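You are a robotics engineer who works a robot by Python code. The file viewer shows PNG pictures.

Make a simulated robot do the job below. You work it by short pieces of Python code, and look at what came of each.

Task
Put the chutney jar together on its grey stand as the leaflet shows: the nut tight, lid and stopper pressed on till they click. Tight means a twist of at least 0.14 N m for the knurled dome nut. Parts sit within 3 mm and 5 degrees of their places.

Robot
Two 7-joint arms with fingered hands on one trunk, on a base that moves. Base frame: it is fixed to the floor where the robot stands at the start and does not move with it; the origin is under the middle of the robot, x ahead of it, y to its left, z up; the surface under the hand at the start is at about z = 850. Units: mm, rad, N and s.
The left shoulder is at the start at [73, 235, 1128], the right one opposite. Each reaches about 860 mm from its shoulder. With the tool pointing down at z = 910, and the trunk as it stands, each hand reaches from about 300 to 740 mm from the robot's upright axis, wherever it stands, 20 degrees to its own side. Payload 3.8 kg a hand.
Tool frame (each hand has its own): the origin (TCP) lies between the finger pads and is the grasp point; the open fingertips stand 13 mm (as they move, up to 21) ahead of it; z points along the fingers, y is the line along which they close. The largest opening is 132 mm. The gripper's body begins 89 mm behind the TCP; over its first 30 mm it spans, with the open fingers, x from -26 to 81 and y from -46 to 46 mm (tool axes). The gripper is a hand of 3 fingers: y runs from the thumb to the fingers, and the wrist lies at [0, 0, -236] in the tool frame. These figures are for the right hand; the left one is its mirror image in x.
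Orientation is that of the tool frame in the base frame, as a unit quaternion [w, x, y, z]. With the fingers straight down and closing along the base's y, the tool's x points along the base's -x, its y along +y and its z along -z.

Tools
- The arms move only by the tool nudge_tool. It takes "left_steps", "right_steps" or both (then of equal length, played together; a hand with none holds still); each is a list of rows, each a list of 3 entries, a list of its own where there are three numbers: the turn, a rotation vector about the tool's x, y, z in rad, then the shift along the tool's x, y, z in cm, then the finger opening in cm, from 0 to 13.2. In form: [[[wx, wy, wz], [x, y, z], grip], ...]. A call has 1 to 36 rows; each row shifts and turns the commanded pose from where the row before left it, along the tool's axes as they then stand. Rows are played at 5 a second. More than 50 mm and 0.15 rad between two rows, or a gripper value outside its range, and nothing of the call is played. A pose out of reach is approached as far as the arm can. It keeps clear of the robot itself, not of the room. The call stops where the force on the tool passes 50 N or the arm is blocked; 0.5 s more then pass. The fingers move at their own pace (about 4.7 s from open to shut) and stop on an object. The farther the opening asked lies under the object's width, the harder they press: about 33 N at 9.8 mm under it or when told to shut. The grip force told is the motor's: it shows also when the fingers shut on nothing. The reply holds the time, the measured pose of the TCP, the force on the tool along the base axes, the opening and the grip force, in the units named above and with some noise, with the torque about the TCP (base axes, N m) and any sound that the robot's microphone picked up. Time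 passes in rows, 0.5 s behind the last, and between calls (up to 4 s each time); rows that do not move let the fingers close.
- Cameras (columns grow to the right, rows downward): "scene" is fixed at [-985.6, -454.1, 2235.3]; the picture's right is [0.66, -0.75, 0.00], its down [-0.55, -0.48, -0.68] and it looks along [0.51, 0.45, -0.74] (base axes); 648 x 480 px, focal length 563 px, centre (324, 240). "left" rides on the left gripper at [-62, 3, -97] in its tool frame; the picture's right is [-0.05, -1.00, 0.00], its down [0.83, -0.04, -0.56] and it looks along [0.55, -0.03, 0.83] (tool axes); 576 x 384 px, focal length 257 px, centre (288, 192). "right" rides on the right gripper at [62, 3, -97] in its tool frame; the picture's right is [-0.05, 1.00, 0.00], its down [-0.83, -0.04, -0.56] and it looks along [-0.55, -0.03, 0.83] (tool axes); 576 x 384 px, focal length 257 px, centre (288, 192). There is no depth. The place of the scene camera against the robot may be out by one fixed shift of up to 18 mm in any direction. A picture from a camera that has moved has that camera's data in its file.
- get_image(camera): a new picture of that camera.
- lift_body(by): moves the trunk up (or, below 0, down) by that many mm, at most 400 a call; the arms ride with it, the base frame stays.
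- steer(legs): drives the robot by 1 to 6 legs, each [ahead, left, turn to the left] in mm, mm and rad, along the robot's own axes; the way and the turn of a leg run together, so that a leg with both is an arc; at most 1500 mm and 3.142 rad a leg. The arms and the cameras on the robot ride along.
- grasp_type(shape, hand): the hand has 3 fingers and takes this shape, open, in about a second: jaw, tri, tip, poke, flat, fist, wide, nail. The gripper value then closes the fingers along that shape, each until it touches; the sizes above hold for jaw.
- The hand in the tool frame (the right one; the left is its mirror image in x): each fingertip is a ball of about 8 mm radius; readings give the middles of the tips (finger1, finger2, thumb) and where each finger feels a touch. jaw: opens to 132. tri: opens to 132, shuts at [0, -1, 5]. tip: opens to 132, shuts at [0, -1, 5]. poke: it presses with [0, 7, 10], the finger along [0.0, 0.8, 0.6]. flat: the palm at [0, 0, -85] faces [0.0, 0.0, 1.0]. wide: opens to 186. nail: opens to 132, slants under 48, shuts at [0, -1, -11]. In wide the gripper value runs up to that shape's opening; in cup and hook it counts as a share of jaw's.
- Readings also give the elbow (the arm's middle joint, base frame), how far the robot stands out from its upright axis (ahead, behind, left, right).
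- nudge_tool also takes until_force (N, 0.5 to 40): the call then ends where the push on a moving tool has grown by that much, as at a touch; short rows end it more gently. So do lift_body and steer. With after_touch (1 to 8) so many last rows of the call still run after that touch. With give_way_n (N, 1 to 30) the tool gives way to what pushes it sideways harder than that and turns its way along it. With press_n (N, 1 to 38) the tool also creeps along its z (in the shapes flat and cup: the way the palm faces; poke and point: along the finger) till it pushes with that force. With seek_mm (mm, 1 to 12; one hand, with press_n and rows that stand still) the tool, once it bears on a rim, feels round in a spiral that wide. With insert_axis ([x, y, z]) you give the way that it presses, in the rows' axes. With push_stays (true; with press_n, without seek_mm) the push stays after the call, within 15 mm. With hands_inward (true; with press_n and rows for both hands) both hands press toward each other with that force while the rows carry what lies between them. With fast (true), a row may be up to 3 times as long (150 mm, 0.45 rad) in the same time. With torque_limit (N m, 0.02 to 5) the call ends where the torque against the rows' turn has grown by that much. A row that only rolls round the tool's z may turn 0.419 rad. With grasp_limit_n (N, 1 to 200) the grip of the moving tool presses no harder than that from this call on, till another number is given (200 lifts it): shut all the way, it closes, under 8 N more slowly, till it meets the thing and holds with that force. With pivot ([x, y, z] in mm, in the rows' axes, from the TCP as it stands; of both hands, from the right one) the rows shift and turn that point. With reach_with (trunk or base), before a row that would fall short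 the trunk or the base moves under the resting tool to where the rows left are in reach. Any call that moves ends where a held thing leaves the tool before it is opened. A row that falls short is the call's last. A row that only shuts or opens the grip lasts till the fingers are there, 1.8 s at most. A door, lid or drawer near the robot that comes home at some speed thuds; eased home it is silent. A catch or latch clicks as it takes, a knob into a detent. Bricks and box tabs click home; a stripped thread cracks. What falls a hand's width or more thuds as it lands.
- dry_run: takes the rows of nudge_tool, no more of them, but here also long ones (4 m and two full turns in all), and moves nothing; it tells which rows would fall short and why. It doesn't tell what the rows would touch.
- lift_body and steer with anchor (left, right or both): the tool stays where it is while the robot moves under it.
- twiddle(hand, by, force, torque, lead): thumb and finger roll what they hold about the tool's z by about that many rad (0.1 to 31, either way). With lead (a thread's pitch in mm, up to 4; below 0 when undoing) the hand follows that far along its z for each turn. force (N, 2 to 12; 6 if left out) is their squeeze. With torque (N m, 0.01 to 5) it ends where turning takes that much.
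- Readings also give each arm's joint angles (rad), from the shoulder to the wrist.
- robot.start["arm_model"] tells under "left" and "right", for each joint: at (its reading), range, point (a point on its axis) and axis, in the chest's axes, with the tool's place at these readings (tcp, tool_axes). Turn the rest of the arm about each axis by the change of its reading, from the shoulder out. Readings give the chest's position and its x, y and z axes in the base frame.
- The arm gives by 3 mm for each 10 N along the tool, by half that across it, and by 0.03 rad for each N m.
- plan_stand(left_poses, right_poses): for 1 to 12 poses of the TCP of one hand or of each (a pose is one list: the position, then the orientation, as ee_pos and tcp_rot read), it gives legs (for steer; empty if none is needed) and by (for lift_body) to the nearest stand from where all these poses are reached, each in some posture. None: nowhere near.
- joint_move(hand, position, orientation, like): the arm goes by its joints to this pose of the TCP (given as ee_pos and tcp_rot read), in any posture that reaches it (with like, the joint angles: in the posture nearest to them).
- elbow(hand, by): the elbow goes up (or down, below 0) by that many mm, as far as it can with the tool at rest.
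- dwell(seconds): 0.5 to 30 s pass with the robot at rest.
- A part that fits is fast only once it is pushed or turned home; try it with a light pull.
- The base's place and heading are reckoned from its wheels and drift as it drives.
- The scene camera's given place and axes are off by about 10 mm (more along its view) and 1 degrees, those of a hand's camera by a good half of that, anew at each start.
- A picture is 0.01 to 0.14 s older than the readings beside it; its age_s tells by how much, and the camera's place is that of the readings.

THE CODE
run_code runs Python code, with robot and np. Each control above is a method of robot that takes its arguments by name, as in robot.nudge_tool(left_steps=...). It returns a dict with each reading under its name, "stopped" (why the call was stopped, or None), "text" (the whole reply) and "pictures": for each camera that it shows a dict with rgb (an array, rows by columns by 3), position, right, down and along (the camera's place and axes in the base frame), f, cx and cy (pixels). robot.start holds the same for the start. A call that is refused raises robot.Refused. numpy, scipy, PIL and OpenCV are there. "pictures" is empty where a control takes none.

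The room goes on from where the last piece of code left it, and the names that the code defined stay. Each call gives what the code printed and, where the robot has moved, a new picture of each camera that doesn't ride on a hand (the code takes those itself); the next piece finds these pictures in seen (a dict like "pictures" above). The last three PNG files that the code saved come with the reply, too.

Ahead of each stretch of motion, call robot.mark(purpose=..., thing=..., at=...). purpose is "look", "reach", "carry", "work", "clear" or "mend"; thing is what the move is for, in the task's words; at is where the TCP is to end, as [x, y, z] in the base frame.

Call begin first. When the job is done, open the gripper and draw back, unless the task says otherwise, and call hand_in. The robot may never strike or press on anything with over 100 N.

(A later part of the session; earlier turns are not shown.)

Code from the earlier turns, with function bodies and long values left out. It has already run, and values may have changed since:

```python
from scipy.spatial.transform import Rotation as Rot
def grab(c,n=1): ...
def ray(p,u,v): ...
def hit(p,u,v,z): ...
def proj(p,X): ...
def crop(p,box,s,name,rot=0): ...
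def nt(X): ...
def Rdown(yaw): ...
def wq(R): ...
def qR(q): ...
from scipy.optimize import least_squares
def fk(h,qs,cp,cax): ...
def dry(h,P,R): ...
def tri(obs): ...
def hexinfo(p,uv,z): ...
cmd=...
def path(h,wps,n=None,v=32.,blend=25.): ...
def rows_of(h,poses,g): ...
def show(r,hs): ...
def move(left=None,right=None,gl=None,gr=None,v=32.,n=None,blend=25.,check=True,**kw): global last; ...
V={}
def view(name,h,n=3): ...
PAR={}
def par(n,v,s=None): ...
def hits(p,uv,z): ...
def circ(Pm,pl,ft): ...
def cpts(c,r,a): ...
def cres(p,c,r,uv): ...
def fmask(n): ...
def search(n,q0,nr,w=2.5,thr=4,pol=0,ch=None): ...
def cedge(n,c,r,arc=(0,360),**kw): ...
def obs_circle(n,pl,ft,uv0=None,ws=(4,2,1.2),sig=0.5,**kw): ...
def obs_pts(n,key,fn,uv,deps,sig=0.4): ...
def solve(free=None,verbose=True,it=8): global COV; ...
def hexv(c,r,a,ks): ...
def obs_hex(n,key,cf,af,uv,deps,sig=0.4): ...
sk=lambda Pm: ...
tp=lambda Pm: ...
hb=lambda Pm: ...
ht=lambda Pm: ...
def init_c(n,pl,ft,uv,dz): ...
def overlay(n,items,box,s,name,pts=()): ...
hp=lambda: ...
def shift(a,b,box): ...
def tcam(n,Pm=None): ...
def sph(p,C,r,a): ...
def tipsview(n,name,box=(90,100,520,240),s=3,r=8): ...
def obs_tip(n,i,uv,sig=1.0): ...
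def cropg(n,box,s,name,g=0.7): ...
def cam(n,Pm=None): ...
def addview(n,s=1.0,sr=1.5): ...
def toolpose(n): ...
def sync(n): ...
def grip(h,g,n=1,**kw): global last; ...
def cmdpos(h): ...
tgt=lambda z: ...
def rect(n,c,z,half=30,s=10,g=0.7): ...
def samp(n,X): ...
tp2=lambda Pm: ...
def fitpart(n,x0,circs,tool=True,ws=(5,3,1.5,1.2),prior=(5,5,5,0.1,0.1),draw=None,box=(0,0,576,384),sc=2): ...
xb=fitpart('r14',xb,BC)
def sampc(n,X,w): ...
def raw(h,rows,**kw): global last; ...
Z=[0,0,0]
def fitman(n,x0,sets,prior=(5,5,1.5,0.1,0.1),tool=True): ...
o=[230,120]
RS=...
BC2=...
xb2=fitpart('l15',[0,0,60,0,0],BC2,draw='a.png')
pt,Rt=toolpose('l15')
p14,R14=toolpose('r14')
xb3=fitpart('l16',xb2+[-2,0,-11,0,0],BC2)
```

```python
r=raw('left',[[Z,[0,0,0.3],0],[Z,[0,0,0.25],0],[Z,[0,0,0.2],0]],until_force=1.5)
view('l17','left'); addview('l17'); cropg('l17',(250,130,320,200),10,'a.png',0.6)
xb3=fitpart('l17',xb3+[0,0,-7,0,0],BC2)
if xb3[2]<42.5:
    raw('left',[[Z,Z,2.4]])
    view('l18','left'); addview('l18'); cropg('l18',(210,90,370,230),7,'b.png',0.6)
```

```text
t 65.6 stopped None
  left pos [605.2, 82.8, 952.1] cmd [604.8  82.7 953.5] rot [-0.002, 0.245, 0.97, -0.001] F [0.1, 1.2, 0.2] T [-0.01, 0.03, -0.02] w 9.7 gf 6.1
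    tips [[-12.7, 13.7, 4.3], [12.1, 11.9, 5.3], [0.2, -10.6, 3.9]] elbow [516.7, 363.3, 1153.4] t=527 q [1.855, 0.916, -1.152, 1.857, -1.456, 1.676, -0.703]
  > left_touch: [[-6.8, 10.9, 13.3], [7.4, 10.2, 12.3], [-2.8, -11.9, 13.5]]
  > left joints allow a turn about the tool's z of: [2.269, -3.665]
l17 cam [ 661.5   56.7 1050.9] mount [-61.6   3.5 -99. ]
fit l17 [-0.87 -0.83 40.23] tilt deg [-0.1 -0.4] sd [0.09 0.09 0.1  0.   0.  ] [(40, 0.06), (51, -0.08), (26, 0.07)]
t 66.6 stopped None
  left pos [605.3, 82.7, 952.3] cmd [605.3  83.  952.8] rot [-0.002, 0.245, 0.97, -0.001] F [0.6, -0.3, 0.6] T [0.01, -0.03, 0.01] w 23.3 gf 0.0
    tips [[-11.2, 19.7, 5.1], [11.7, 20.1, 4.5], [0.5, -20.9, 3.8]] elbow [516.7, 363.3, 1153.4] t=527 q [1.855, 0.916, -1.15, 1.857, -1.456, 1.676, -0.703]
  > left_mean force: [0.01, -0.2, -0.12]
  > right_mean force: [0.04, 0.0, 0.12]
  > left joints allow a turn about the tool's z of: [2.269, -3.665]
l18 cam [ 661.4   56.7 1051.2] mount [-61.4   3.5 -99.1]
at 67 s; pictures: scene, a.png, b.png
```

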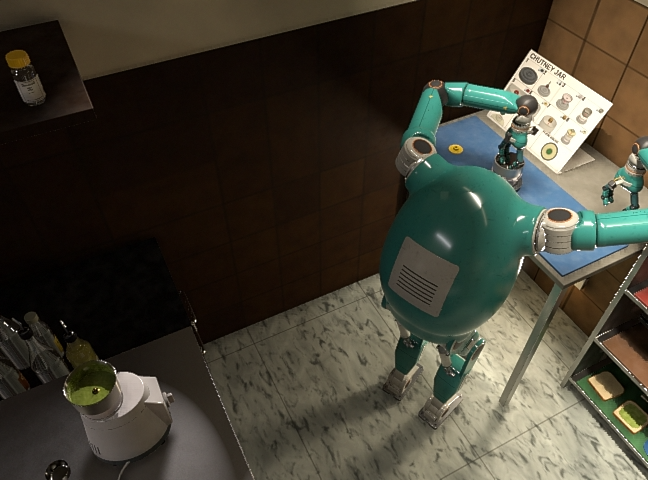

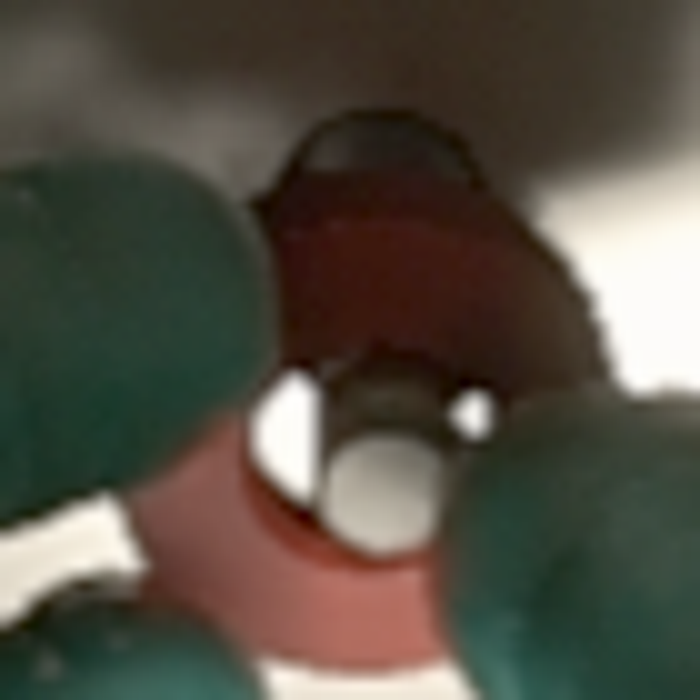

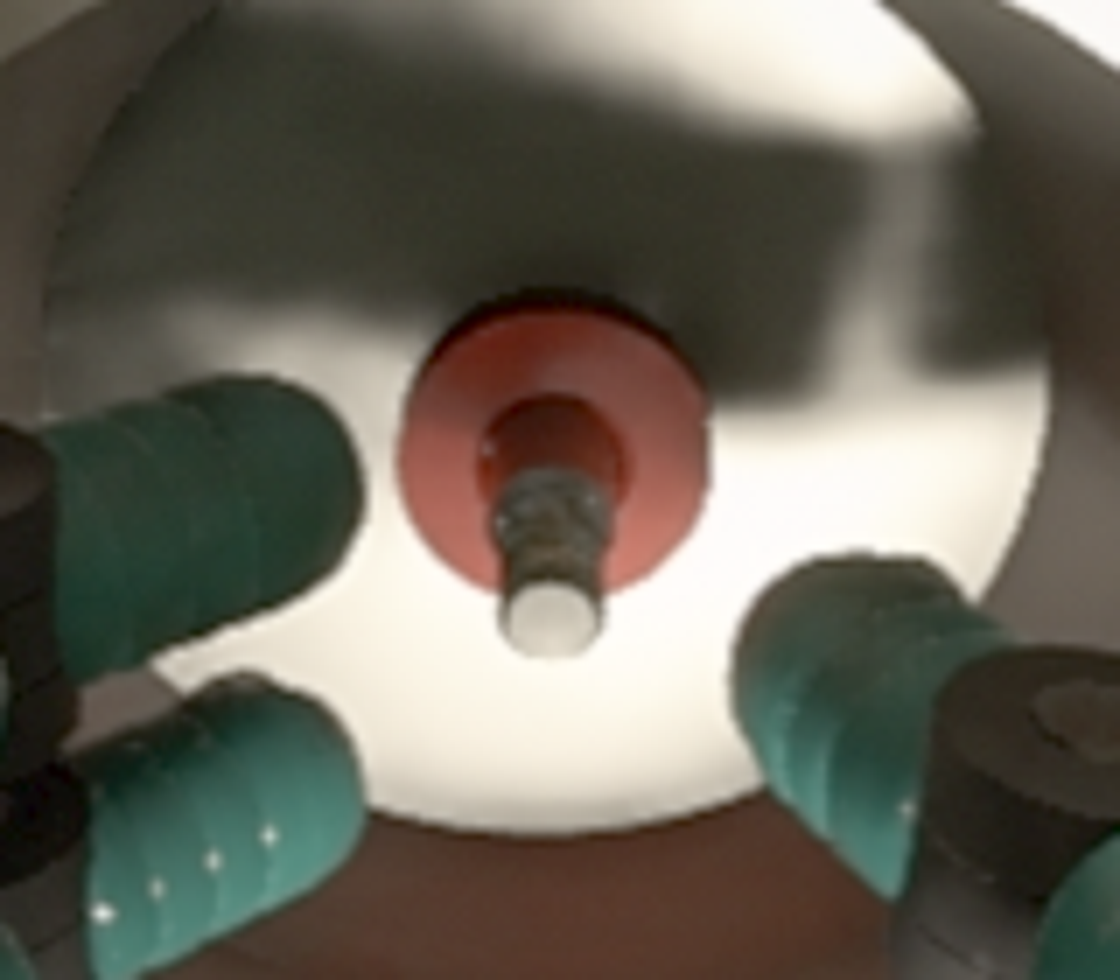

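```python
xr=fitpart('l18',[-0.8,-0.8,39,0,0],[(4,13.3,dict(pol=-1,ch=[1,-1,0],thr=3,arcs=[(25,335)]))],prior=(1,1,5,.05,.05),ws=(3,2,1.2))
par('yhub',[9.8,10.5]); 
for n in ['l5','l11','l4','l6','l15']:
    d=cam(n)['position'][:2]-PAR['yel']; a=np.degrees(np.arctan2(d[1],d[0]))
    if n=='l5': obs_circle(n,'yel','yrim',pol=-1,ch=[1,0,0],ws=(2,1.2))
    obs_circle(n,'yel','yhub',pol=-1,ch=[1,0,0],ws=(2,1.2),arc=(a-70,a+70))
obs_pts('l5','yelc',lambda Pm:circ(Pm,'yel','yhole')[0][None],(150+527/12,250+517/12),['yel','yhole','mat'],0.4)
solve(verbose=['yel','yhub','yhole','yrim','mat'])
if abs(xr[2]-39.3)<2.5:
    robot.mark(purpose="reach",thing="yellow blade",at=[654.7,315.7,879])
    move(left=[([605.3,83,1000],None),([635,220,990],None),([654.7,315.7,925],None),([654.7,315.7,897],None)],v=32,blend=20,n=14,gl=[2.4]*4+[2.9]*10)
    view('l19','left'); addview('l19')
    YC=[(1.1,27.35,dict(pol=-1,ch=[1,0,-1],thr=5)),(9.8,4.6,dict(pol=1,ch=[1,0,0],thr=5))]
    xy=fitpart('l19',[0,2,32,0,0],YC,draw='a.png',box=(190,90,400,260),sc=5,prior=(5,5,2,.02,.02))
```

```text
fit l18 [ 2.12 -1.76 43.  ] tilt deg [-0.8  2.5] sd [0.57 0.11 1.   0.02 0.03] [(35, -0.05)]
l5 yel yrim n 74 c [654.5 317.4 866. ] r 27.51 rms 0.11
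l5 yel yhub n 14 c [654.7 317.4 874.8] r 10.25 rms 0.10
l11 yel yhub n 11 c [656.  317.7 874.8] r 10.41 rms 0.08
l4 yel yhub n 14 c [656.7 317.3 874.8] r 9.81 rms 0.12
l6 yel yhub n 14 c [656.  317.4 874.8] r 10.17 rms 0.12
l15 yel yhub n 14 c [656.  317.4 874.8] r 10.17 rms 0.13
mat [865.05] +- [0.9]
yel [655.98 317.64] +- [0.5 0.5]
yhole [9.86 4.5 ] +- [ 0.5 50. ]
yrim [ 0.98 27.32] +- [0.4 0.1]
yhub [ 9.56 10.25] +- [0.5 0.2]
bad {('L1', 'sock'): 1.1, ('R1', 'tip'): 1.8, ('l2', 'hb'): 1.4, ('l2', 'ht'): 1.2, ('r3', 'tip'): 1.0}
at 67 s; pictures: none, as the robot has not moved
```

```python
robot.mark(purpose="reach",thing="yellow blade",at=[654.9,315.7,879])
move(left=[([605.3,83,1000],None),([635,220,990],None),([654.9,315.7,925],None),([654.9,315.7,897],None)],v=32,blend=20,n=14,gl=[2.4]*4+[2.9]*10)
view('l19','left'); addview('l19')
YC=[(1.1,27.35,dict(pol=-1,ch=[1,0,-1],thr=5)),(9.8,4.6,dict(pol=1,ch=[1,0,0],thr=5))]
xy=fitpart('l19',[0,2,32,0,0],YC,draw='a.png',box=(190,90,400,260),sc=5,prior=(5,5,2,.02,.02))
```

```text
t 69.9 stopped None
  left pos [653.8, 314.4, 897.5] cmd [654.9 315.7 897. ] rot [-0.002, 0.245, 0.969, -0.001] F [0.3, 0.1, 0.4] T [0.0, 0.0, -0.02] w 28.5 gf 0.1
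    tips [[-12.3, 22.7, 5.1], [11.8, 22.2, 4.5], [0.0, -23.2, 3.5]] elbow [415.4, 492.0, 1142.5] t=609 q [1.58, 1.391, -1.134, 1.756, -1.497, 1.529, -1.326]
  > left joints allow a turn about the tool's z of: [1.571, -4.363]
l19 cam [710.6 289.1 994. ] mount [-61.7   4.5 -96.7]
fit l19 [-0.99  2.   33.3 ] tilt deg [-0.7  1.4] sd [0.14 0.06 0.36 0.01 0.01] [(68, 0.01), (10, 0.26)]
at 70 s; pictures: scene, a.png
```

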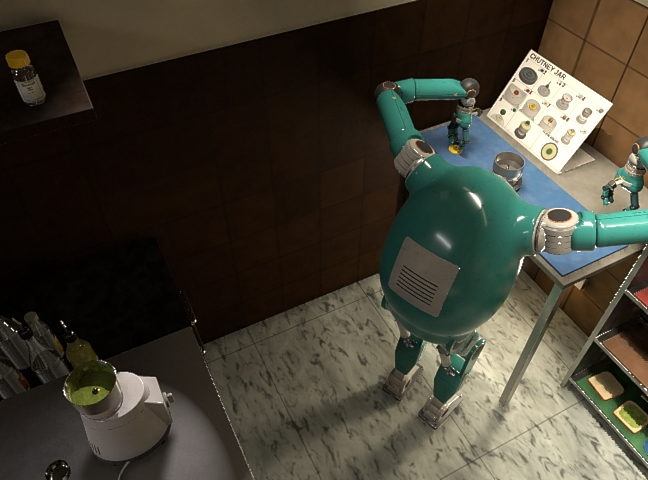

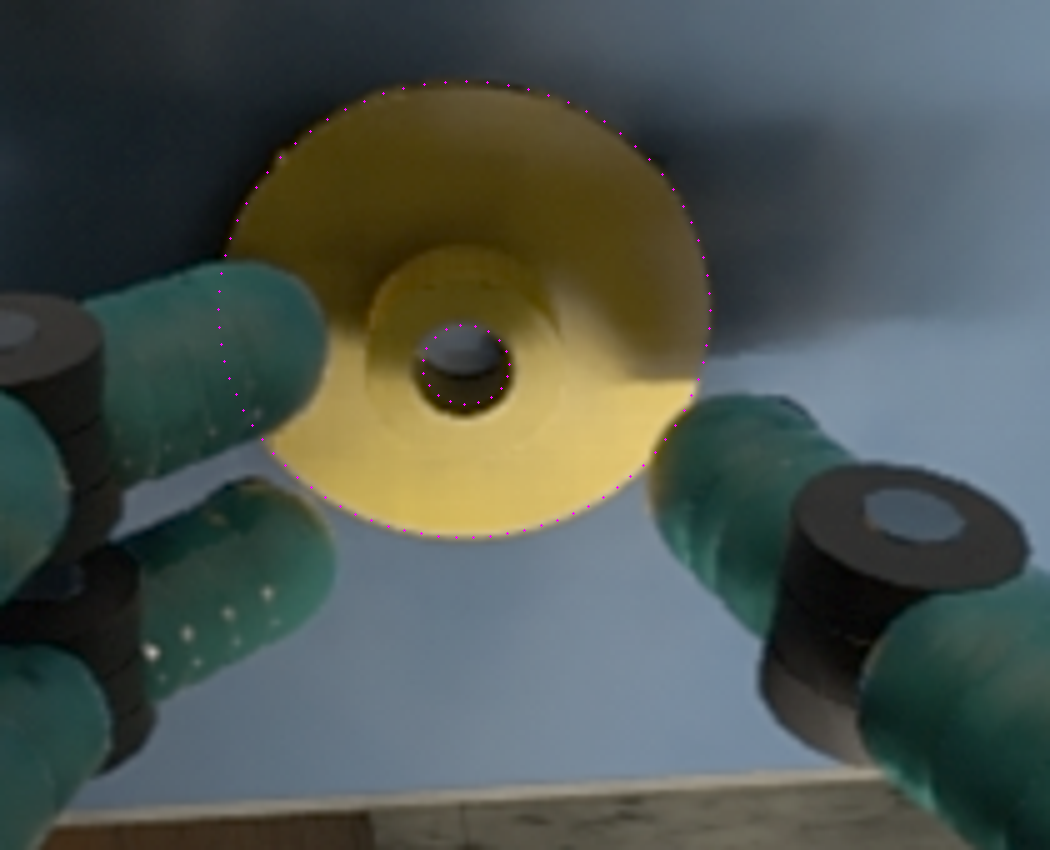

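```python
raw('left',[[Z,[-0.05,0,0.5],2.9],[Z,[-0.04,0,0.5],2.9],[Z,[0,0,0.4],2.9],[Z,[0,0,0.25],2.9],[Z,[0,0,0.15],2.9]],until_force=1.5)
raw('left',[[Z,Z,0]]*2,grasp_limit_n=9)
view('l20','left'); addview('l20')
YC=[(1.1,27.35,dict(pol=-1,ch=[1,0,-1],thr=5,arcs=[(-30,35),(160,260)])),(10.3,5.3,dict(pol=1,ch=[1,0,-1],thr=3))]
xy=fitpart('l20',[0,2,15,0,0],YC,draw='a.png',box=(190,90,400,260),sc=5,prior=(5,5,2,.05,.05))
```

```text
t 71.8 stopped stopped in row 5 (left hand): the force on the tool changed by as much as was asked; the commanded pose now lies on the row's line, as far along as the tool got
  left pos [654.3, 315.1, 879.6] cmd [654.  315.1 878.9] rot [-0.002, 0.245, 0.969, -0.001] F [-0.3, -0.3, 0.4] T [0.02, 0.02, -0.05] w 28.9 gf 0.0
    tips [[-12.3, 22.7, 5.1], [12.1, 23.2, 5.2], [0.0, -23.2, 3.5]] elbow [419.4, 493.5, 1138.7] t=612 q [1.552, 1.379, -1.145, 1.752, -1.52, 1.499, -1.326]
  > left joints allow a turn about the tool's z of: [1.571, -4.189]
  > stopped in row 5 (left hand): the force on the tool changed by as much as was asked; the commanded pose now lies on the row's line, as far along as the tool got
t 73.4 stopped None
  left pos [654.4, 315.2, 879.5] cmd [653.7 314.9 879. ] rot [-0.002, 0.245, 0.97, -0.001] F [-0.1, 0.4, 0.7] T [0.03, 0.03, 0.02] w 12.5 gf 9.2
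    tips [[-11.8, 14.4, 4.9], [11.9, 13.4, 5.0], [-0.2, -13.9, 4.0]] elbow [419.4, 493.5, 1138.7] t=612 q [1.55, 1.379, -1.145, 1.752, -1.52, 1.499, -1.326]
  > left_mean force: [0.02, 0.09, 0.48]
  > left_touch: [[-8.1, 9.2, 5.2], [8.2, 8.5, 6.2], [0.0, -8.5, 6.1]]
  > right_mean force: [-0.01, -0.18, 0.0]
  > left joints allow a turn about the tool's z of: [1.571, -4.189]
l20 cam [711.4 290.4 977. ] mount [-61.6   5.  -97.7]
fit l20 [-0.9   2.39 14.41] tilt deg [-1.1  0.2] sd [0.18 0.12 0.33 0.01 0.01] [(32, -0.06), (26, -0.01)]
at 73 s; pictures: scene, a.png
```

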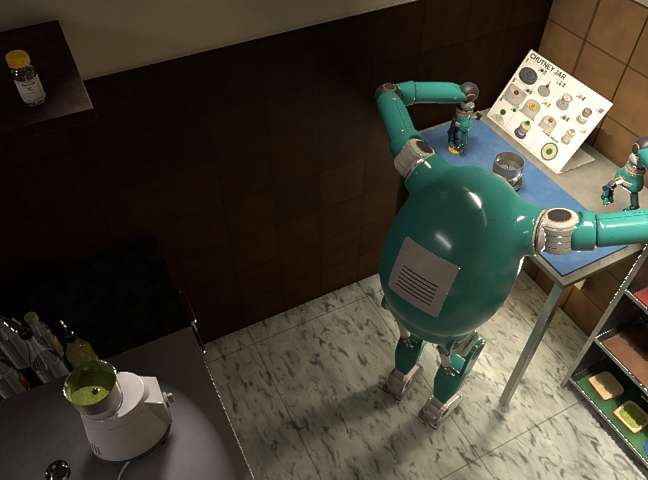

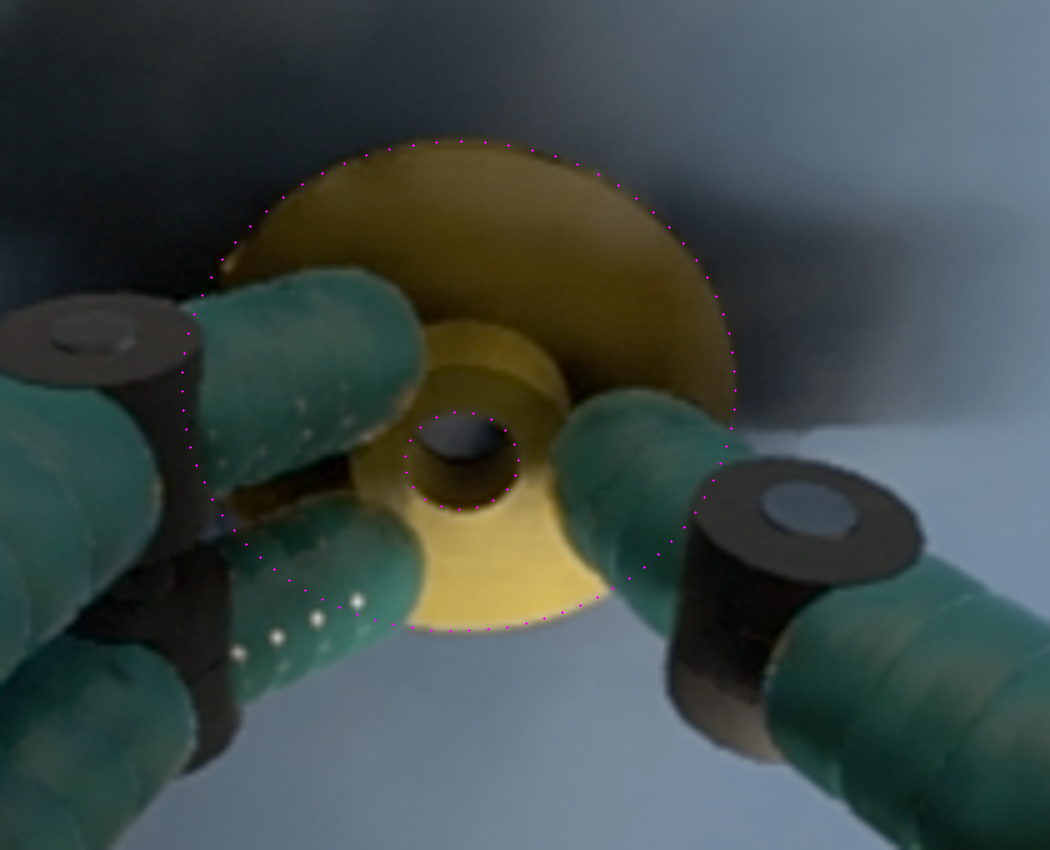

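```python
robot.mark(purpose="carry",thing="yellow blade",at=[603,80,934])
move(left=[([652,308,965],None),([630,200,998],None),([603,80.2,996],None),([603,80.2,964],None)],v=26,blend=22)
view('l21','left'); addview('l21'); print(cmdpos('left'))
xy=fitpart('l21',xy,YC,draw='a.png',box=(190,90,400,260),sc=5,prior=(5,5,1,.05,.05))
xb4=fitpart('l21',[-1,2,51,0,0],BC2,draw='b.png')
```

```text
t 74.6 stopped stopped in row 5 (left hand): the held thing left the tool; the commanded pose is now the measured one
  left pos [652.7, 303.2, 960.5] cmd [603.   80.2 964. ] rot [-0.002, 0.245, 0.97, -0.001] F [0.9, -0.7, -0.1] T [0.01, -0.01, -0.03] w 0.6 gf 0.1
    tips [[-12.0, 7.4, 5.1], [11.8, 8.7, 5.5], [-0.5, -8.0, 3.8]] elbow [420.4, 487.6, 1165.0] t=607 q [1.681, 1.391, -1.072, 1.747, -1.428, 1.67, -1.299]
  > left joints allow a turn about the tool's z of: [1.571, -4.189]
  > stopped in row 5 (left hand): the held thing left the tool; the commanded pose is now the measured one
l21 cam [ 709.   278.1 1058.6] mount [-61.1   4.4 -98.3]
[651.83411511 304.07572638 961.13333333]
fit l21 [-2.72  5.69 14.3 ] tilt deg [-0.8  0.1] sd [0.6  0.74 0.89 0.05 0.05] [(2, 0.1), (3, -0.16)]
fit l21 [ 4.81 10.9  49.06] tilt deg [15.3 -2.1] sd [0.3  0.32 0.4  0.01 0.  ] [(4, -0.01), (8, -0.0)]
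at 75 s; pictures: scene, a.png, b.png
```

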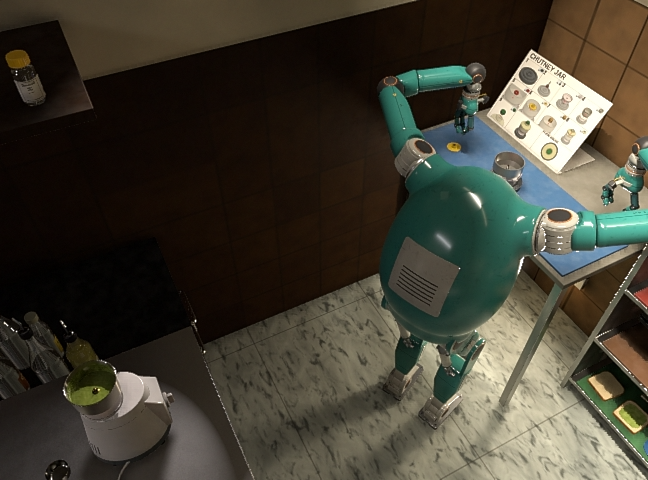

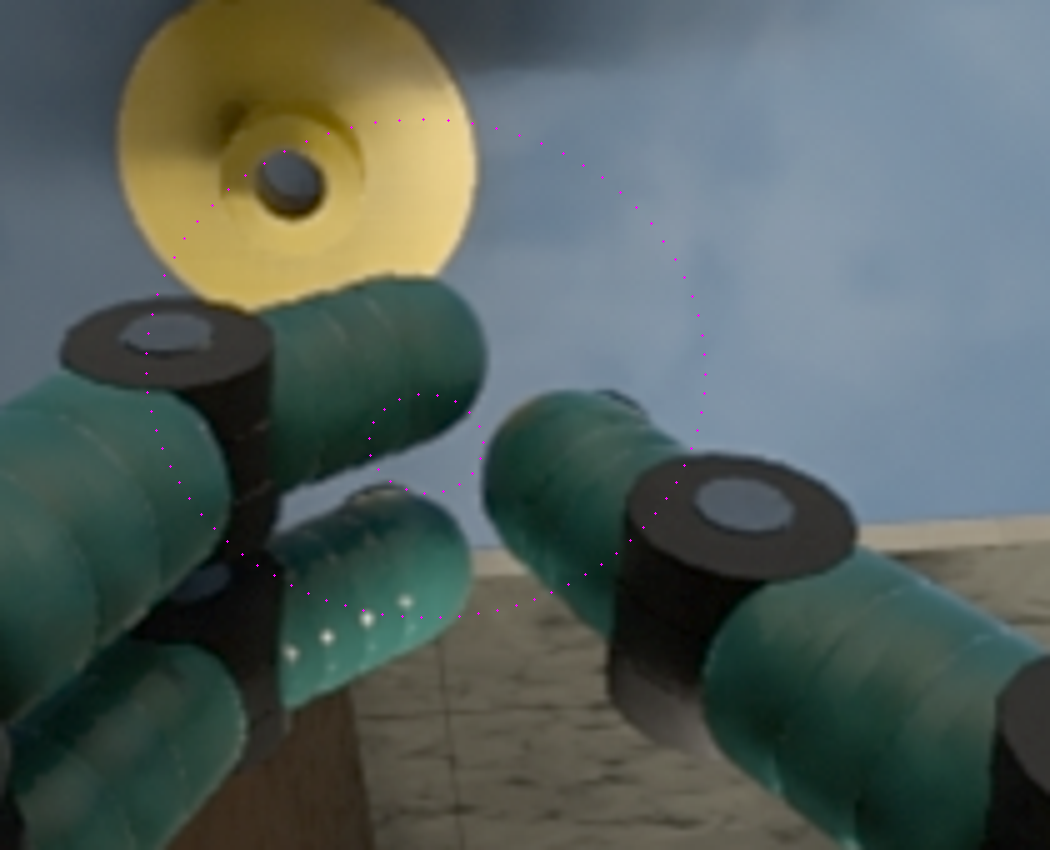

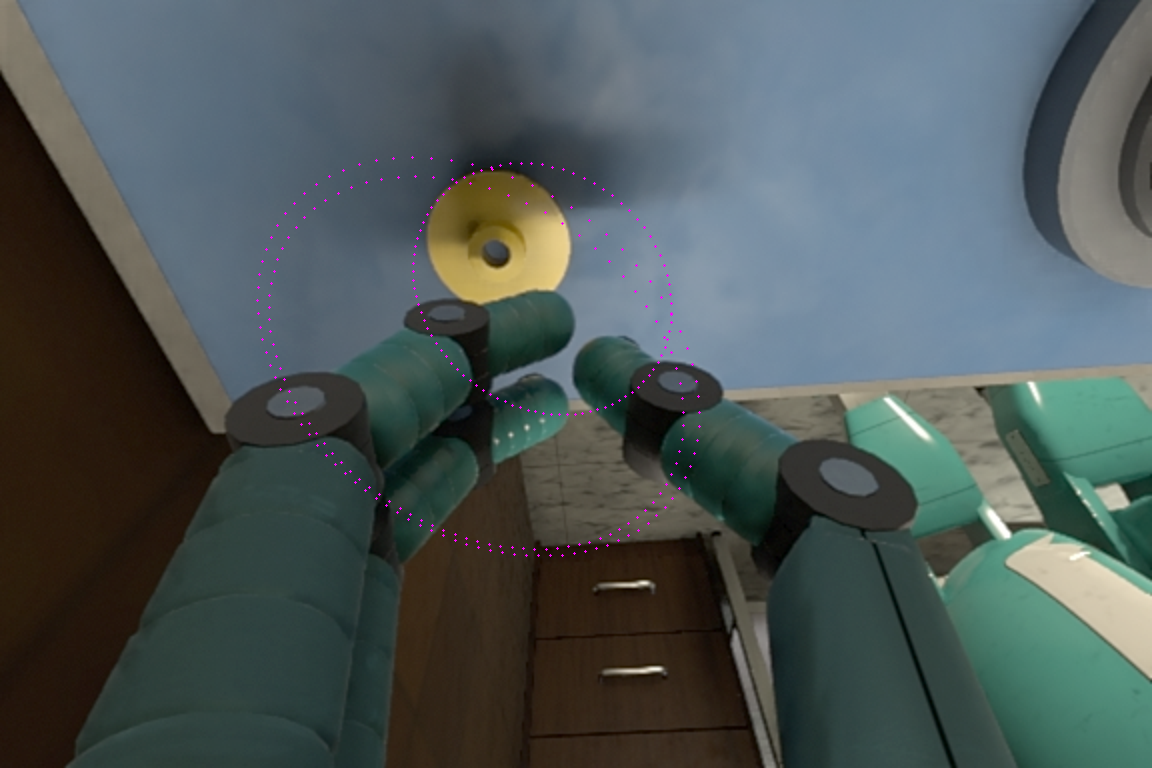

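```python
c=hits(cam('l21'),[190+290/5,90+185/5],875)[0]; print(c)
YF=[(1.1,27.35,dict(pol=-1,ch=[1,0,-1],thr=5)),(10.1,5.3,dict(pol=1,ch=[1,0,-1],thr=3))]
yw=fitpart('l21',[c[0],c[1],865,0,0],YF,tool=False,prior=(5,5,0.3,.005,.005))
robot.mark(purpose="mend",thing="yellow blade",at=[yw[0]-1,yw[1]-1.8,879])
cmd['left']['p']=cmdpos('left')
move(left=[([yw[0]-1,yw[1]-1.8,905],None),([yw[0]-1,yw[1]-1.8,892],None)],n=5,gl=2.9,blend=10)
view('l22','left'); addview('l22')
xy=fitpart('l22',[0,2,28,0,0],YF,draw='a.png',box=(190,90,400,260),sc=5,prior=(5,5,2,.02,.02))
```

```text
[663.87088847 330.56494495 875.        ]
fit l21 [663.68 330.47 864.79] tilt deg [-0.1  0.1] sd [0.08 0.09 0.28 0.   0.01] [(66, -0.07), (30, -0.19)]
t 76.0 stopped None
  left pos [662.7, 327.2, 892.1] cmd [662.7 328.7 892. ] rot [-0.002, 0.245, 0.97, -0.001] F [0.0, 0.9, 0.7] T [-0.02, 0.01, -0.02] w 30.1 gf 0.0
    tips [[-12.1, 23.4, 4.9], [11.5, 22.7, 5.0], [-0.1, -23.5, 3.5]] elbow [417.8, 493.9, 1138.7] t=612 q [1.548, 1.384, -1.107, 1.71, -1.511, 1.536, -1.372]
  > left joints allow a turn about the tool's z of: [1.571, -4.363]
l22 cam [718.2 301.1 990.1] mount [-60.9   3.1 -98.2]
fit l22 [-0.35  3.23 28.02] tilt deg [-0.1  0.4] sd [0.13 0.06 0.27 0.01 0.01] [(60, -0.07), (30, 0.06)]
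at 76 s; pictures: scene, a.png
```

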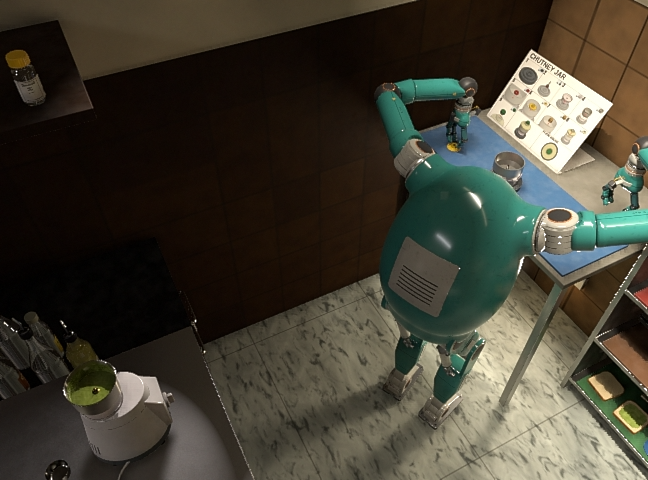

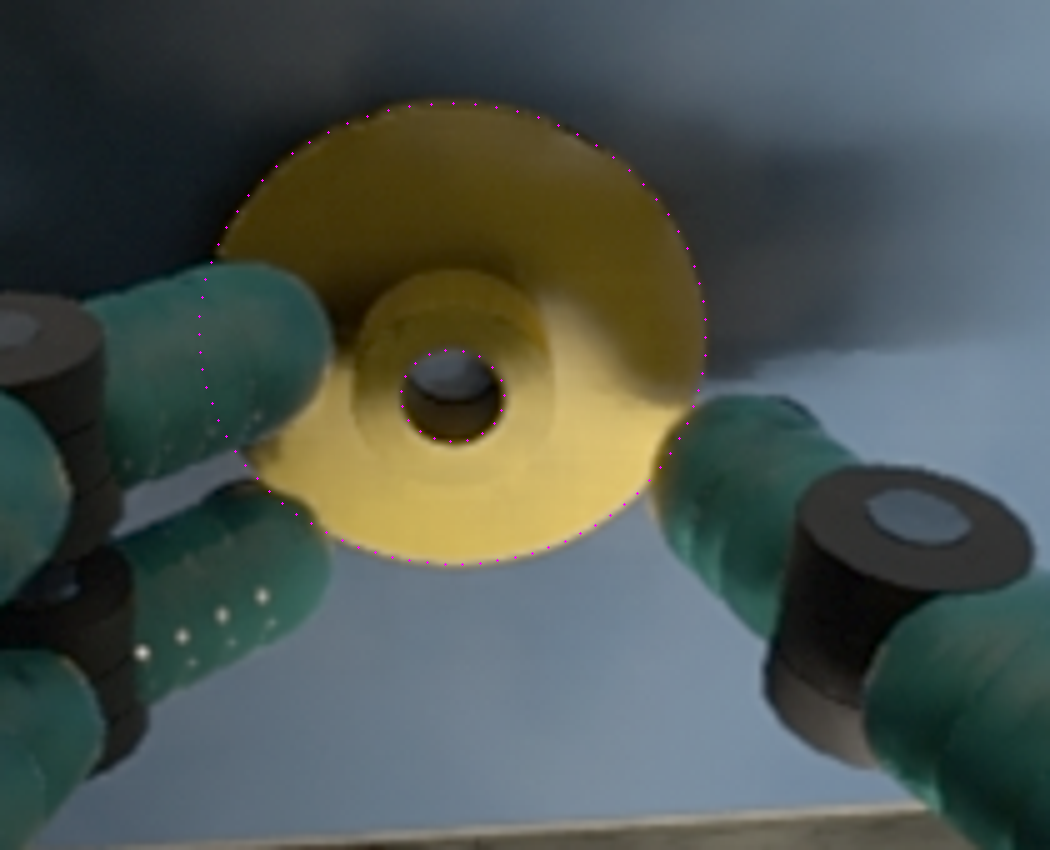

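```python
raw('left',[[Z,[-0.03,0.08,0.45],2.1],[Z,[0,0,0.4],2.1],[Z,[0,0,0.3],2.1],[Z,[0,0,0.2],2.1]])
raw('left',[[Z,Z,2.1],[Z,Z,2.1],[Z,Z,0],[Z,Z,0]],press_n=3,grasp_limit_n=6)
view('l23','left'); addview('l23')
xy=fitpart('l23',[0,2,14.4,0,0],YC,prior=(5,5,2,.05,.05))
raw('left',[[Z,[0,0,-0.15],0],[Z,[0,0,-0.15],0],[Z,[0,0,-0.2],0],[Z,[0,0,-0.2],0]])
view('l24','left'); addview('l24')
xy=fitpart('l24',xy,YC,draw='a.png',box=(190,90,400,260),sc=5,prior=(5,5,2,.1,.1))
```

```text
t 77.2 stopped None
  left pos [663.8, 328.5, 879.5] cmd [663.2 328.6 877.9] rot [-0.002, 0.245, 0.969, 0.0] F [-0.8, 0.7, 2.6] T [0.03, 0.01, 0.01] w 21.9 gf 0.1
    tips [[-11.9, 17.0, 4.7], [12.0, 18.2, 4.6], [0.0, -17.8, 3.3]] elbow [415.8, 495.1, 1132.5] t=612 q [1.525, 1.375, -1.114, 1.7, -1.529, 1.511, -1.379]
  > left_touch: [[-12.4, 16.9, 13.9], [9.4, 17.4, 14.1], [-1.6, -19.1, 14.4]]
  > left joints allow a turn about the tool's z of: [1.571, -4.363]
t 78.8 stopped None
  left pos [662.3, 328.1, 879.3] cmd [663.5 328.4 879.2] rot [-0.002, 0.245, 0.97, -0.001] F [-0.2, 0.3, 2.9] T [0.01, 0.04, 0.01] w 11.4 gf 6.0
    tips [[-11.5, 12.6, 4.9], [12.9, 13.7, 5.3], [-0.1, -14.8, 4.4]] elbow [415.8, 495.1, 1132.5] t=612 q [1.527, 1.375, -1.114, 1.702, -1.527, 1.513, -1.377]
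  > left_mean force: [-0.01, -0.21, 3.33]
  > left_touch: [[-8.0, 8.3, 6.0], [7.6, 9.5, 8.3], [0.0, -10.2, 7.0]]
  > right_mean force: [0.04, 0.19, -0.12]
  > left joints allow a turn about the tool's z of: [1.571, -4.363]
l23 cam [719.5 304.  977.9] mount [-61.4   5.7 -98.8]
fit l23 [-0.38  1.47 14.31] tilt deg [-1.4  0.1] sd [0.17 0.12 0.31 0.01 0.01] [(32, 0.04), (30, -0.07)]
t 79.9 stopped None
  left pos [662.7, 327.4, 885.8] cmd [663.3 328.5 886. ] rot [-0.002, 0.245, 0.97, -0.001] F [-0.8, 0.7, 0.4] T [0.02, 0.01, 0.0] w 11.3 gf 5.7
    tips [[-11.5, 12.6, 4.9], [11.7, 12.8, 4.6], [-0.1, -14.8, 4.4]] elbow [413.5, 495.2, 1135.2] t=612 q [1.534, 1.381, -1.107, 1.703, -1.52, 1.525, -1.377]
  > left_touch: [[-7.8, 8.1, 5.8], [7.8, 9.4, 6.3], [0.2, -8.4, 6.3]]
  > left joints allow a turn about the tool's z of: [1.571, -4.363]
l24 cam [719.7 302.8 983.3] mount [-61.5   5.1 -97.7]
fit l24 [-0.93  1.96 13.86] tilt deg [-4.2 -1. ] sd [0.2  0.14 0.38 0.01 0.01] [(32, 0.07), (29, -0.32)]
at 80 s; pictures: scene, a.png
```

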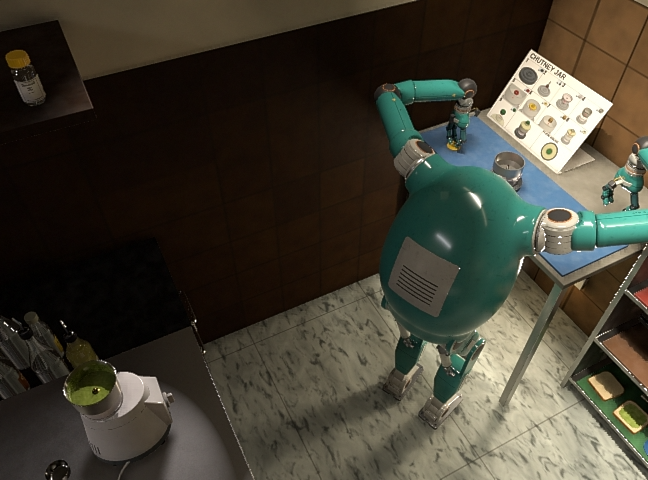

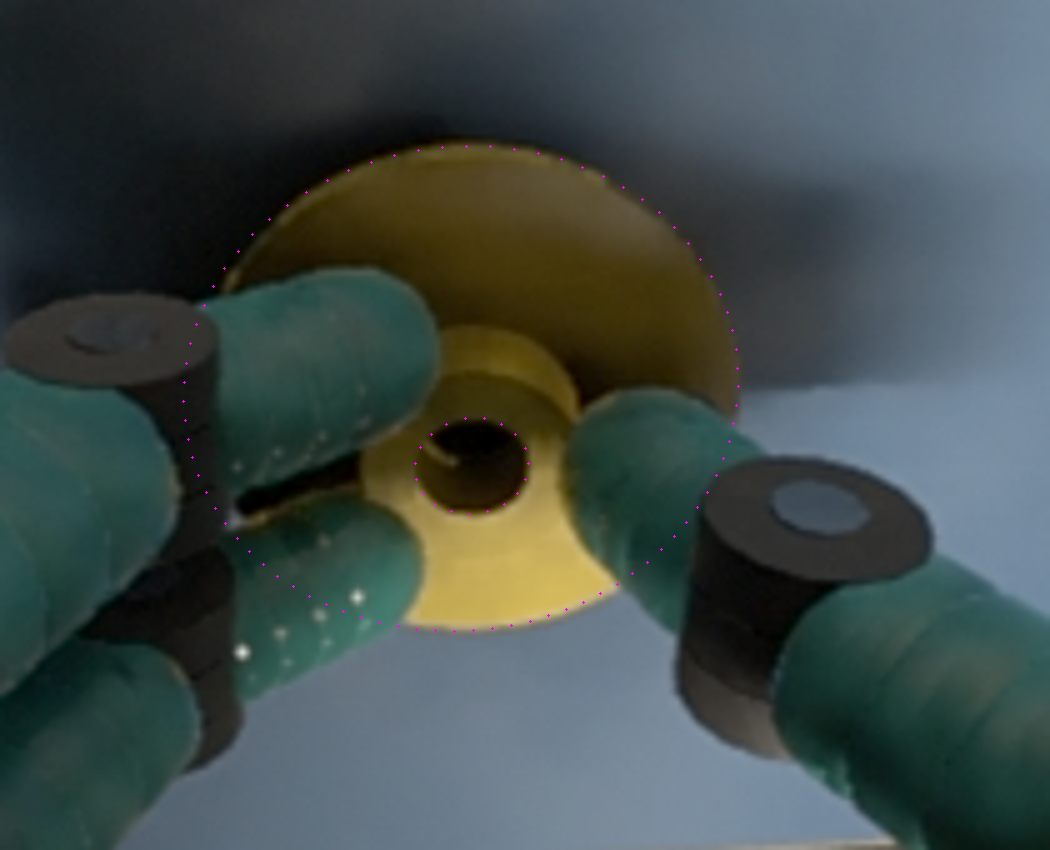

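```python
raw('left',[[Z,[0,0,-0.1],0]]*6)
view('l25','left'); addview('l25')
xy=fitpart('l25',xy,YC,draw='a.png',box=(190,90,400,260),sc=5,prior=(5,5,2,.1,.1))
print(shift(V['l24'],V['l25'],(268,168,302,198)),shift(V['l23'],V['l24'],(268,180,302,198)))
```

```text
t 81.6 stopped None
  left pos [662.5, 328.6, 892.0] cmd [663.3 328.5 892. ] rot [-0.002, 0.245, 0.97, -0.001] F [-0.4, 0.1, -0.1] T [0.03, 0.04, -0.01] w 11.3 gf 6.1
    tips [[-11.5, 12.6, 4.9], [11.7, 12.8, 4.6], [-0.1, -14.8, 4.4]] elbow [416.1, 493.6, 1137.1] t=611 q [1.543, 1.384, -1.101, 1.705, -1.513, 1.536, -1.379]
  > left_touch: [[-8.6, 7.0, 5.9], [7.8, 8.9, 5.5], [-0.1, -8.2, 5.9]]
  > left joints allow a turn about the tool's z of: [1.571, -4.363]
l25 cam [718.4 304.  990.7] mount [-60.5   4.6 -98.9]
fit l25 [-1.08  2.11 13.59] tilt deg [-4.9 -0.9] sd [0.2  0.14 0.38 0.01 0.01] [(32, 0.15), (27, -0.33)]
[ 0.01239828 -0.00417259] [-0.09244429 -0.30310297]
at 82 s; pictures: scene, a.png
```

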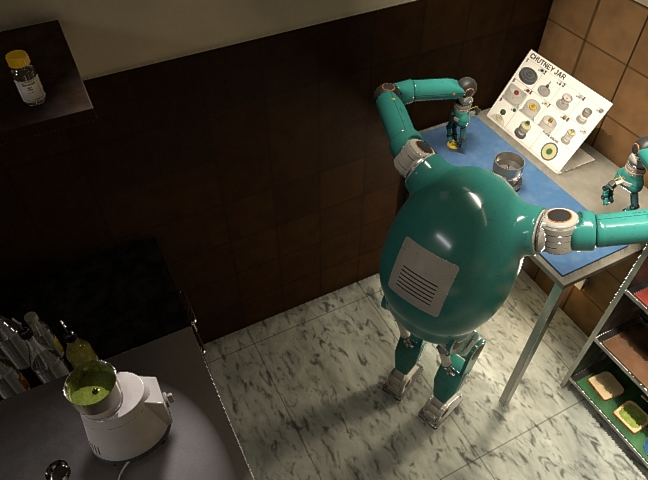

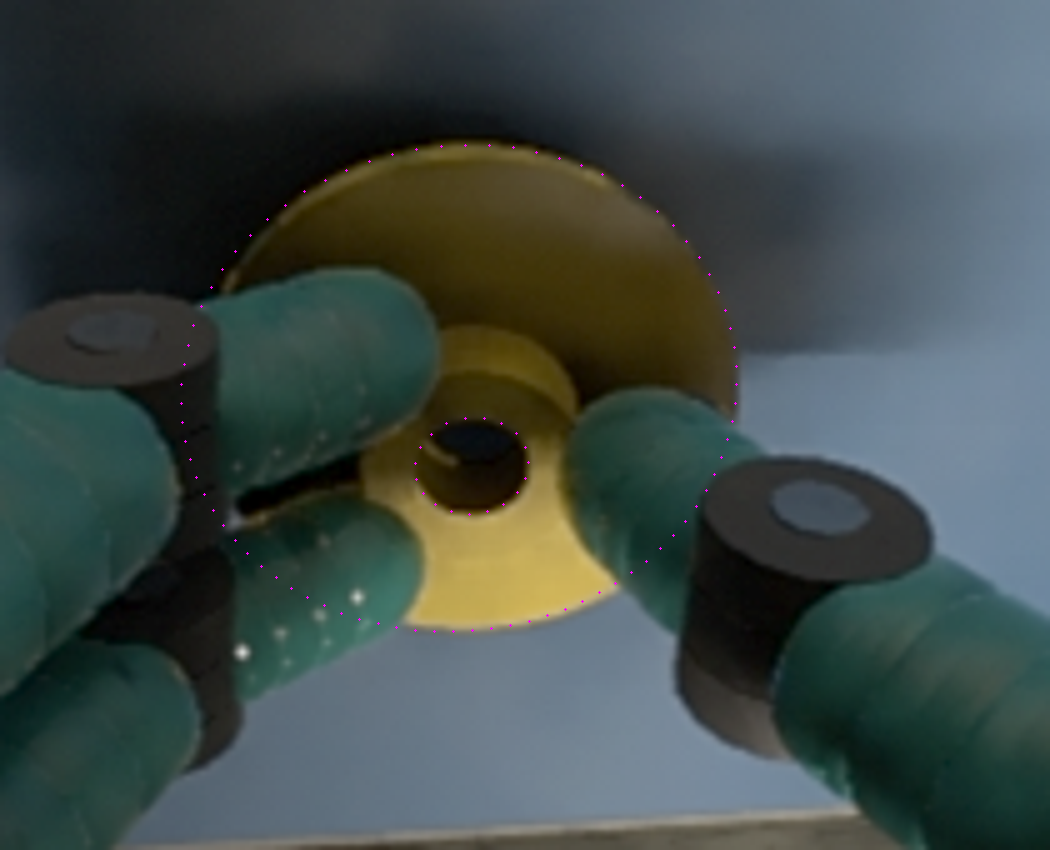

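```python
robot.mark(purpose="carry",thing="yellow blade",at=[604,80.5,934])
move(left=[([658,305,915],None),([628,185,996],None),([603.7,80.6,995],None),([603.7,80.6,964],None)],v=20,blend=18)
view('l26','left'); addview('l26'); print(cmdpos('left')); print(shift(V['l25'],V['l26'],(268,180,302,198)))
xb4=fitpart('l26',[-1,2,51,0,0],BC2,draw='b.png')
cropg('l26',(190,90,400,260),5,'a.png')
```

```text
t 85.4 stopped None
  left pos [602.6, 80.3, 964.3] cmd [603.7  80.6 964. ] rot [-0.002, 0.245, 0.969, 0.0] F [0.5, 0.0, -0.1] T [0.03, -0.01, 0.0] w 11.8 gf 6.5
    tips [[-11.5, 12.6, 4.9], [11.7, 12.8, 4.6], [-0.1, -14.8, 4.4]] elbow [516.8, 362.6, 1155.4] t=526 q [1.855, 0.906, -1.108, 1.852, -1.449, 1.717, -0.695]
  > left_touch: [[-8.3, 8.0, 6.7], [7.4, 7.5, 5.5], [0.6, -8.5, 6.0]]
  > left joints allow a turn about the tool's z of: [2.269, -3.665]
l26 cam [ 660.2   54.7 1061.7] mount [-62.5   4.8 -97.6]
[605.33528252  80.21656076 963.96666667]
[0.7782187 1.930791 ]
fit l26 [-1.14  1.89 51.38] tilt deg [ 0.  -0.5] sd [0.08 0.09 0.11 0.   0.  ] [(41, 0.16), (50, -0.1), (31, 0.06)]
at 85 s; pictures: scene, b.png, a.png
```

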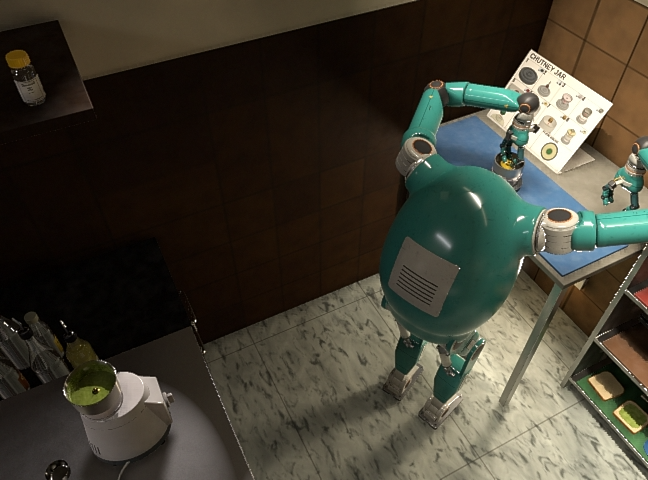

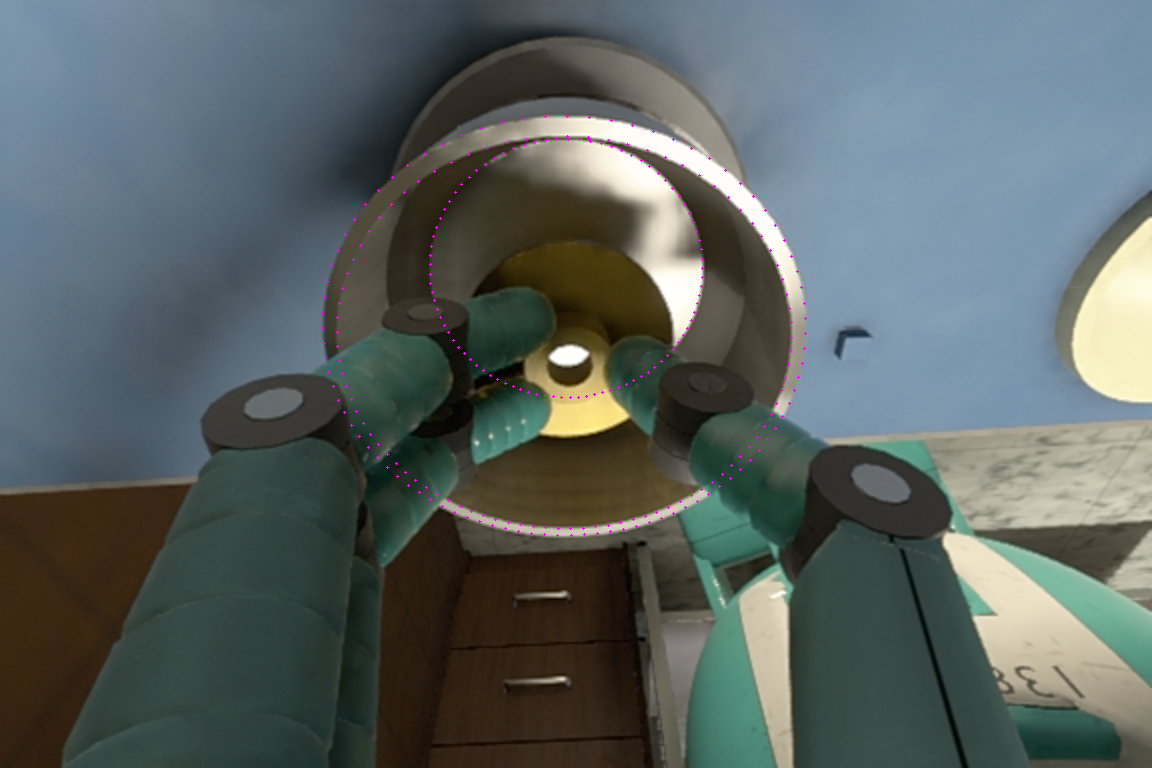

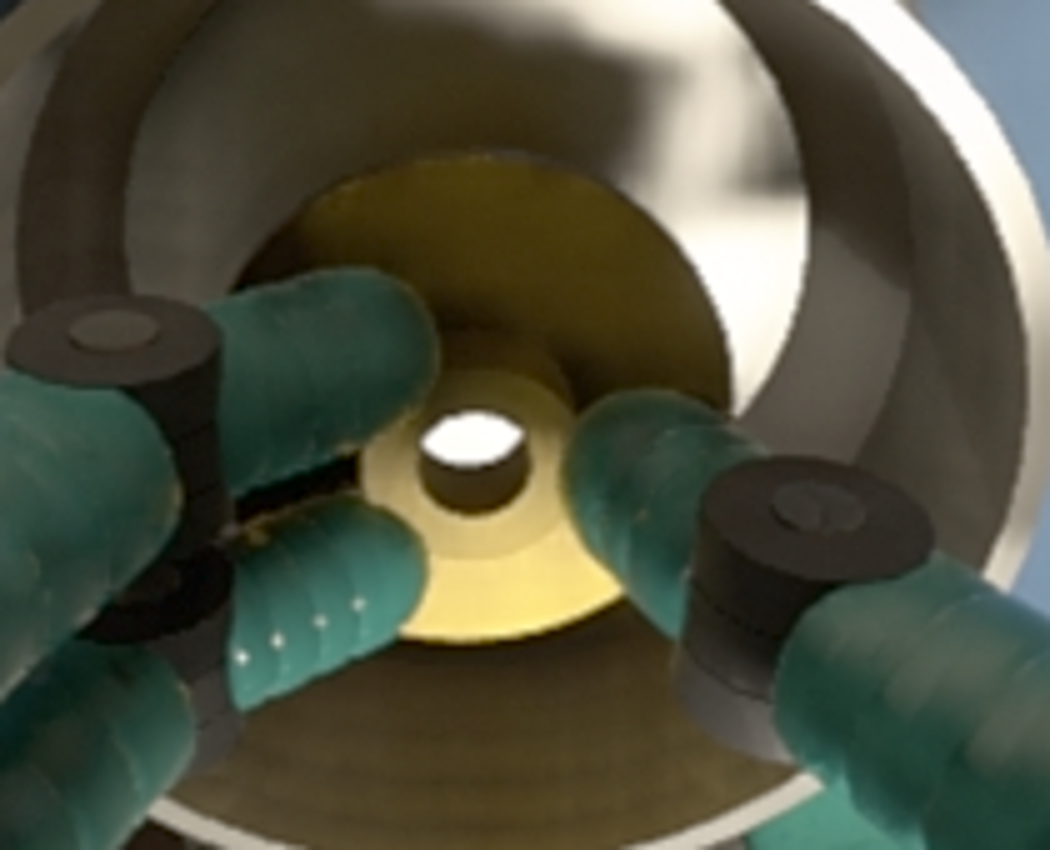

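```python
YC2=[(1.1,27.35,dict(pol=-1,ch=[1,0,0],thr=5,arcs=[(-32,17)])),(1.1,27.35,dict(thr=5,arcs=[(255,276)])),(-1,27.35,dict(thr=3,arcs=[(128,245)])),(10.1,5.3,dict(pol=1,ch=[1,0,0],thr=3,arcs=[(-80,80)])),(10.1,10.3,dict(pol=1,thr=2,arcs=[(-45,35)]))]
xy=fitpart('l26',[0,1.6,14.4,0,0],YC2,draw='a.png',box=(220,105,350,230),sc=8,prior=(5,5,0.7,.1,.1),ws=(3,2,1.2))
_=fitpart('l23',[0,1.6,14.4,0,0],YC2,prior=(5,5,0.7,.1,.1),ws=(3,2,1.2))
_=fitpart('l25',[0,1.6,14.4,0,0],YC2,prior=(5,5,0.7,.1,.1),ws=(3,2,1.2))
# spindle tip against bowl, from l16 and l18
for n,uv in [('l16',(250+522/14,130+567/14)),('l18',(210+552/7,90+619/7))]:
    x=fitpart(n,[-1,-0.5,48 if n=='l16' else 40,0,0],BC2); print(hits(tcam(n),uv,x[2]-32.3)[0]-x[:3])
```

```text
fit l26 [ 1.59  1.4  16.45] tilt deg [-3.7  1.5] sd [0.15 0.08 0.28 0.01 0.01] [(10, 0.02), (4, -0.28), (25, -0.05), (14, -0.09), (6, 0.23)]
fit l23 [ 0.27  1.06 14.89] tilt deg [-0.2 -0.8] sd [0.14 0.11 0.26 0.01 0.01] [(10, -0.04), (22, 0.05), (14, -0.04), (4, 0.2)]
fit l25 [ 0.01  1.58 14.96] tilt deg [-3.1 -1.4] sd [0.14 0.09 0.27 0.01 0.01] [(10, -0.06), (3, -0.06), (27, 0.05), (14, 0.06), (5, 0.31)]
fit l16 [-0.96 -0.25 48.02] tilt deg [ 0.  -0.4] sd [0.08 0.08 0.1  0.   0.  ] [(42, 0.05), (51, -0.1), (32, 0.17)]
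[ -0.15972978   0.03177762 -32.3       ]
fit l18 [-0.75 -0.67 40.49] tilt deg [-0.1 -0.4] sd [0.09 0.1  0.1  0.   0.  ] [(41, 0.04), (51, -0.08), (20, 0.18)]
[ -0.14974358  -0.25111296 -32.3       ]
at 85 s; pictures: a.png
```

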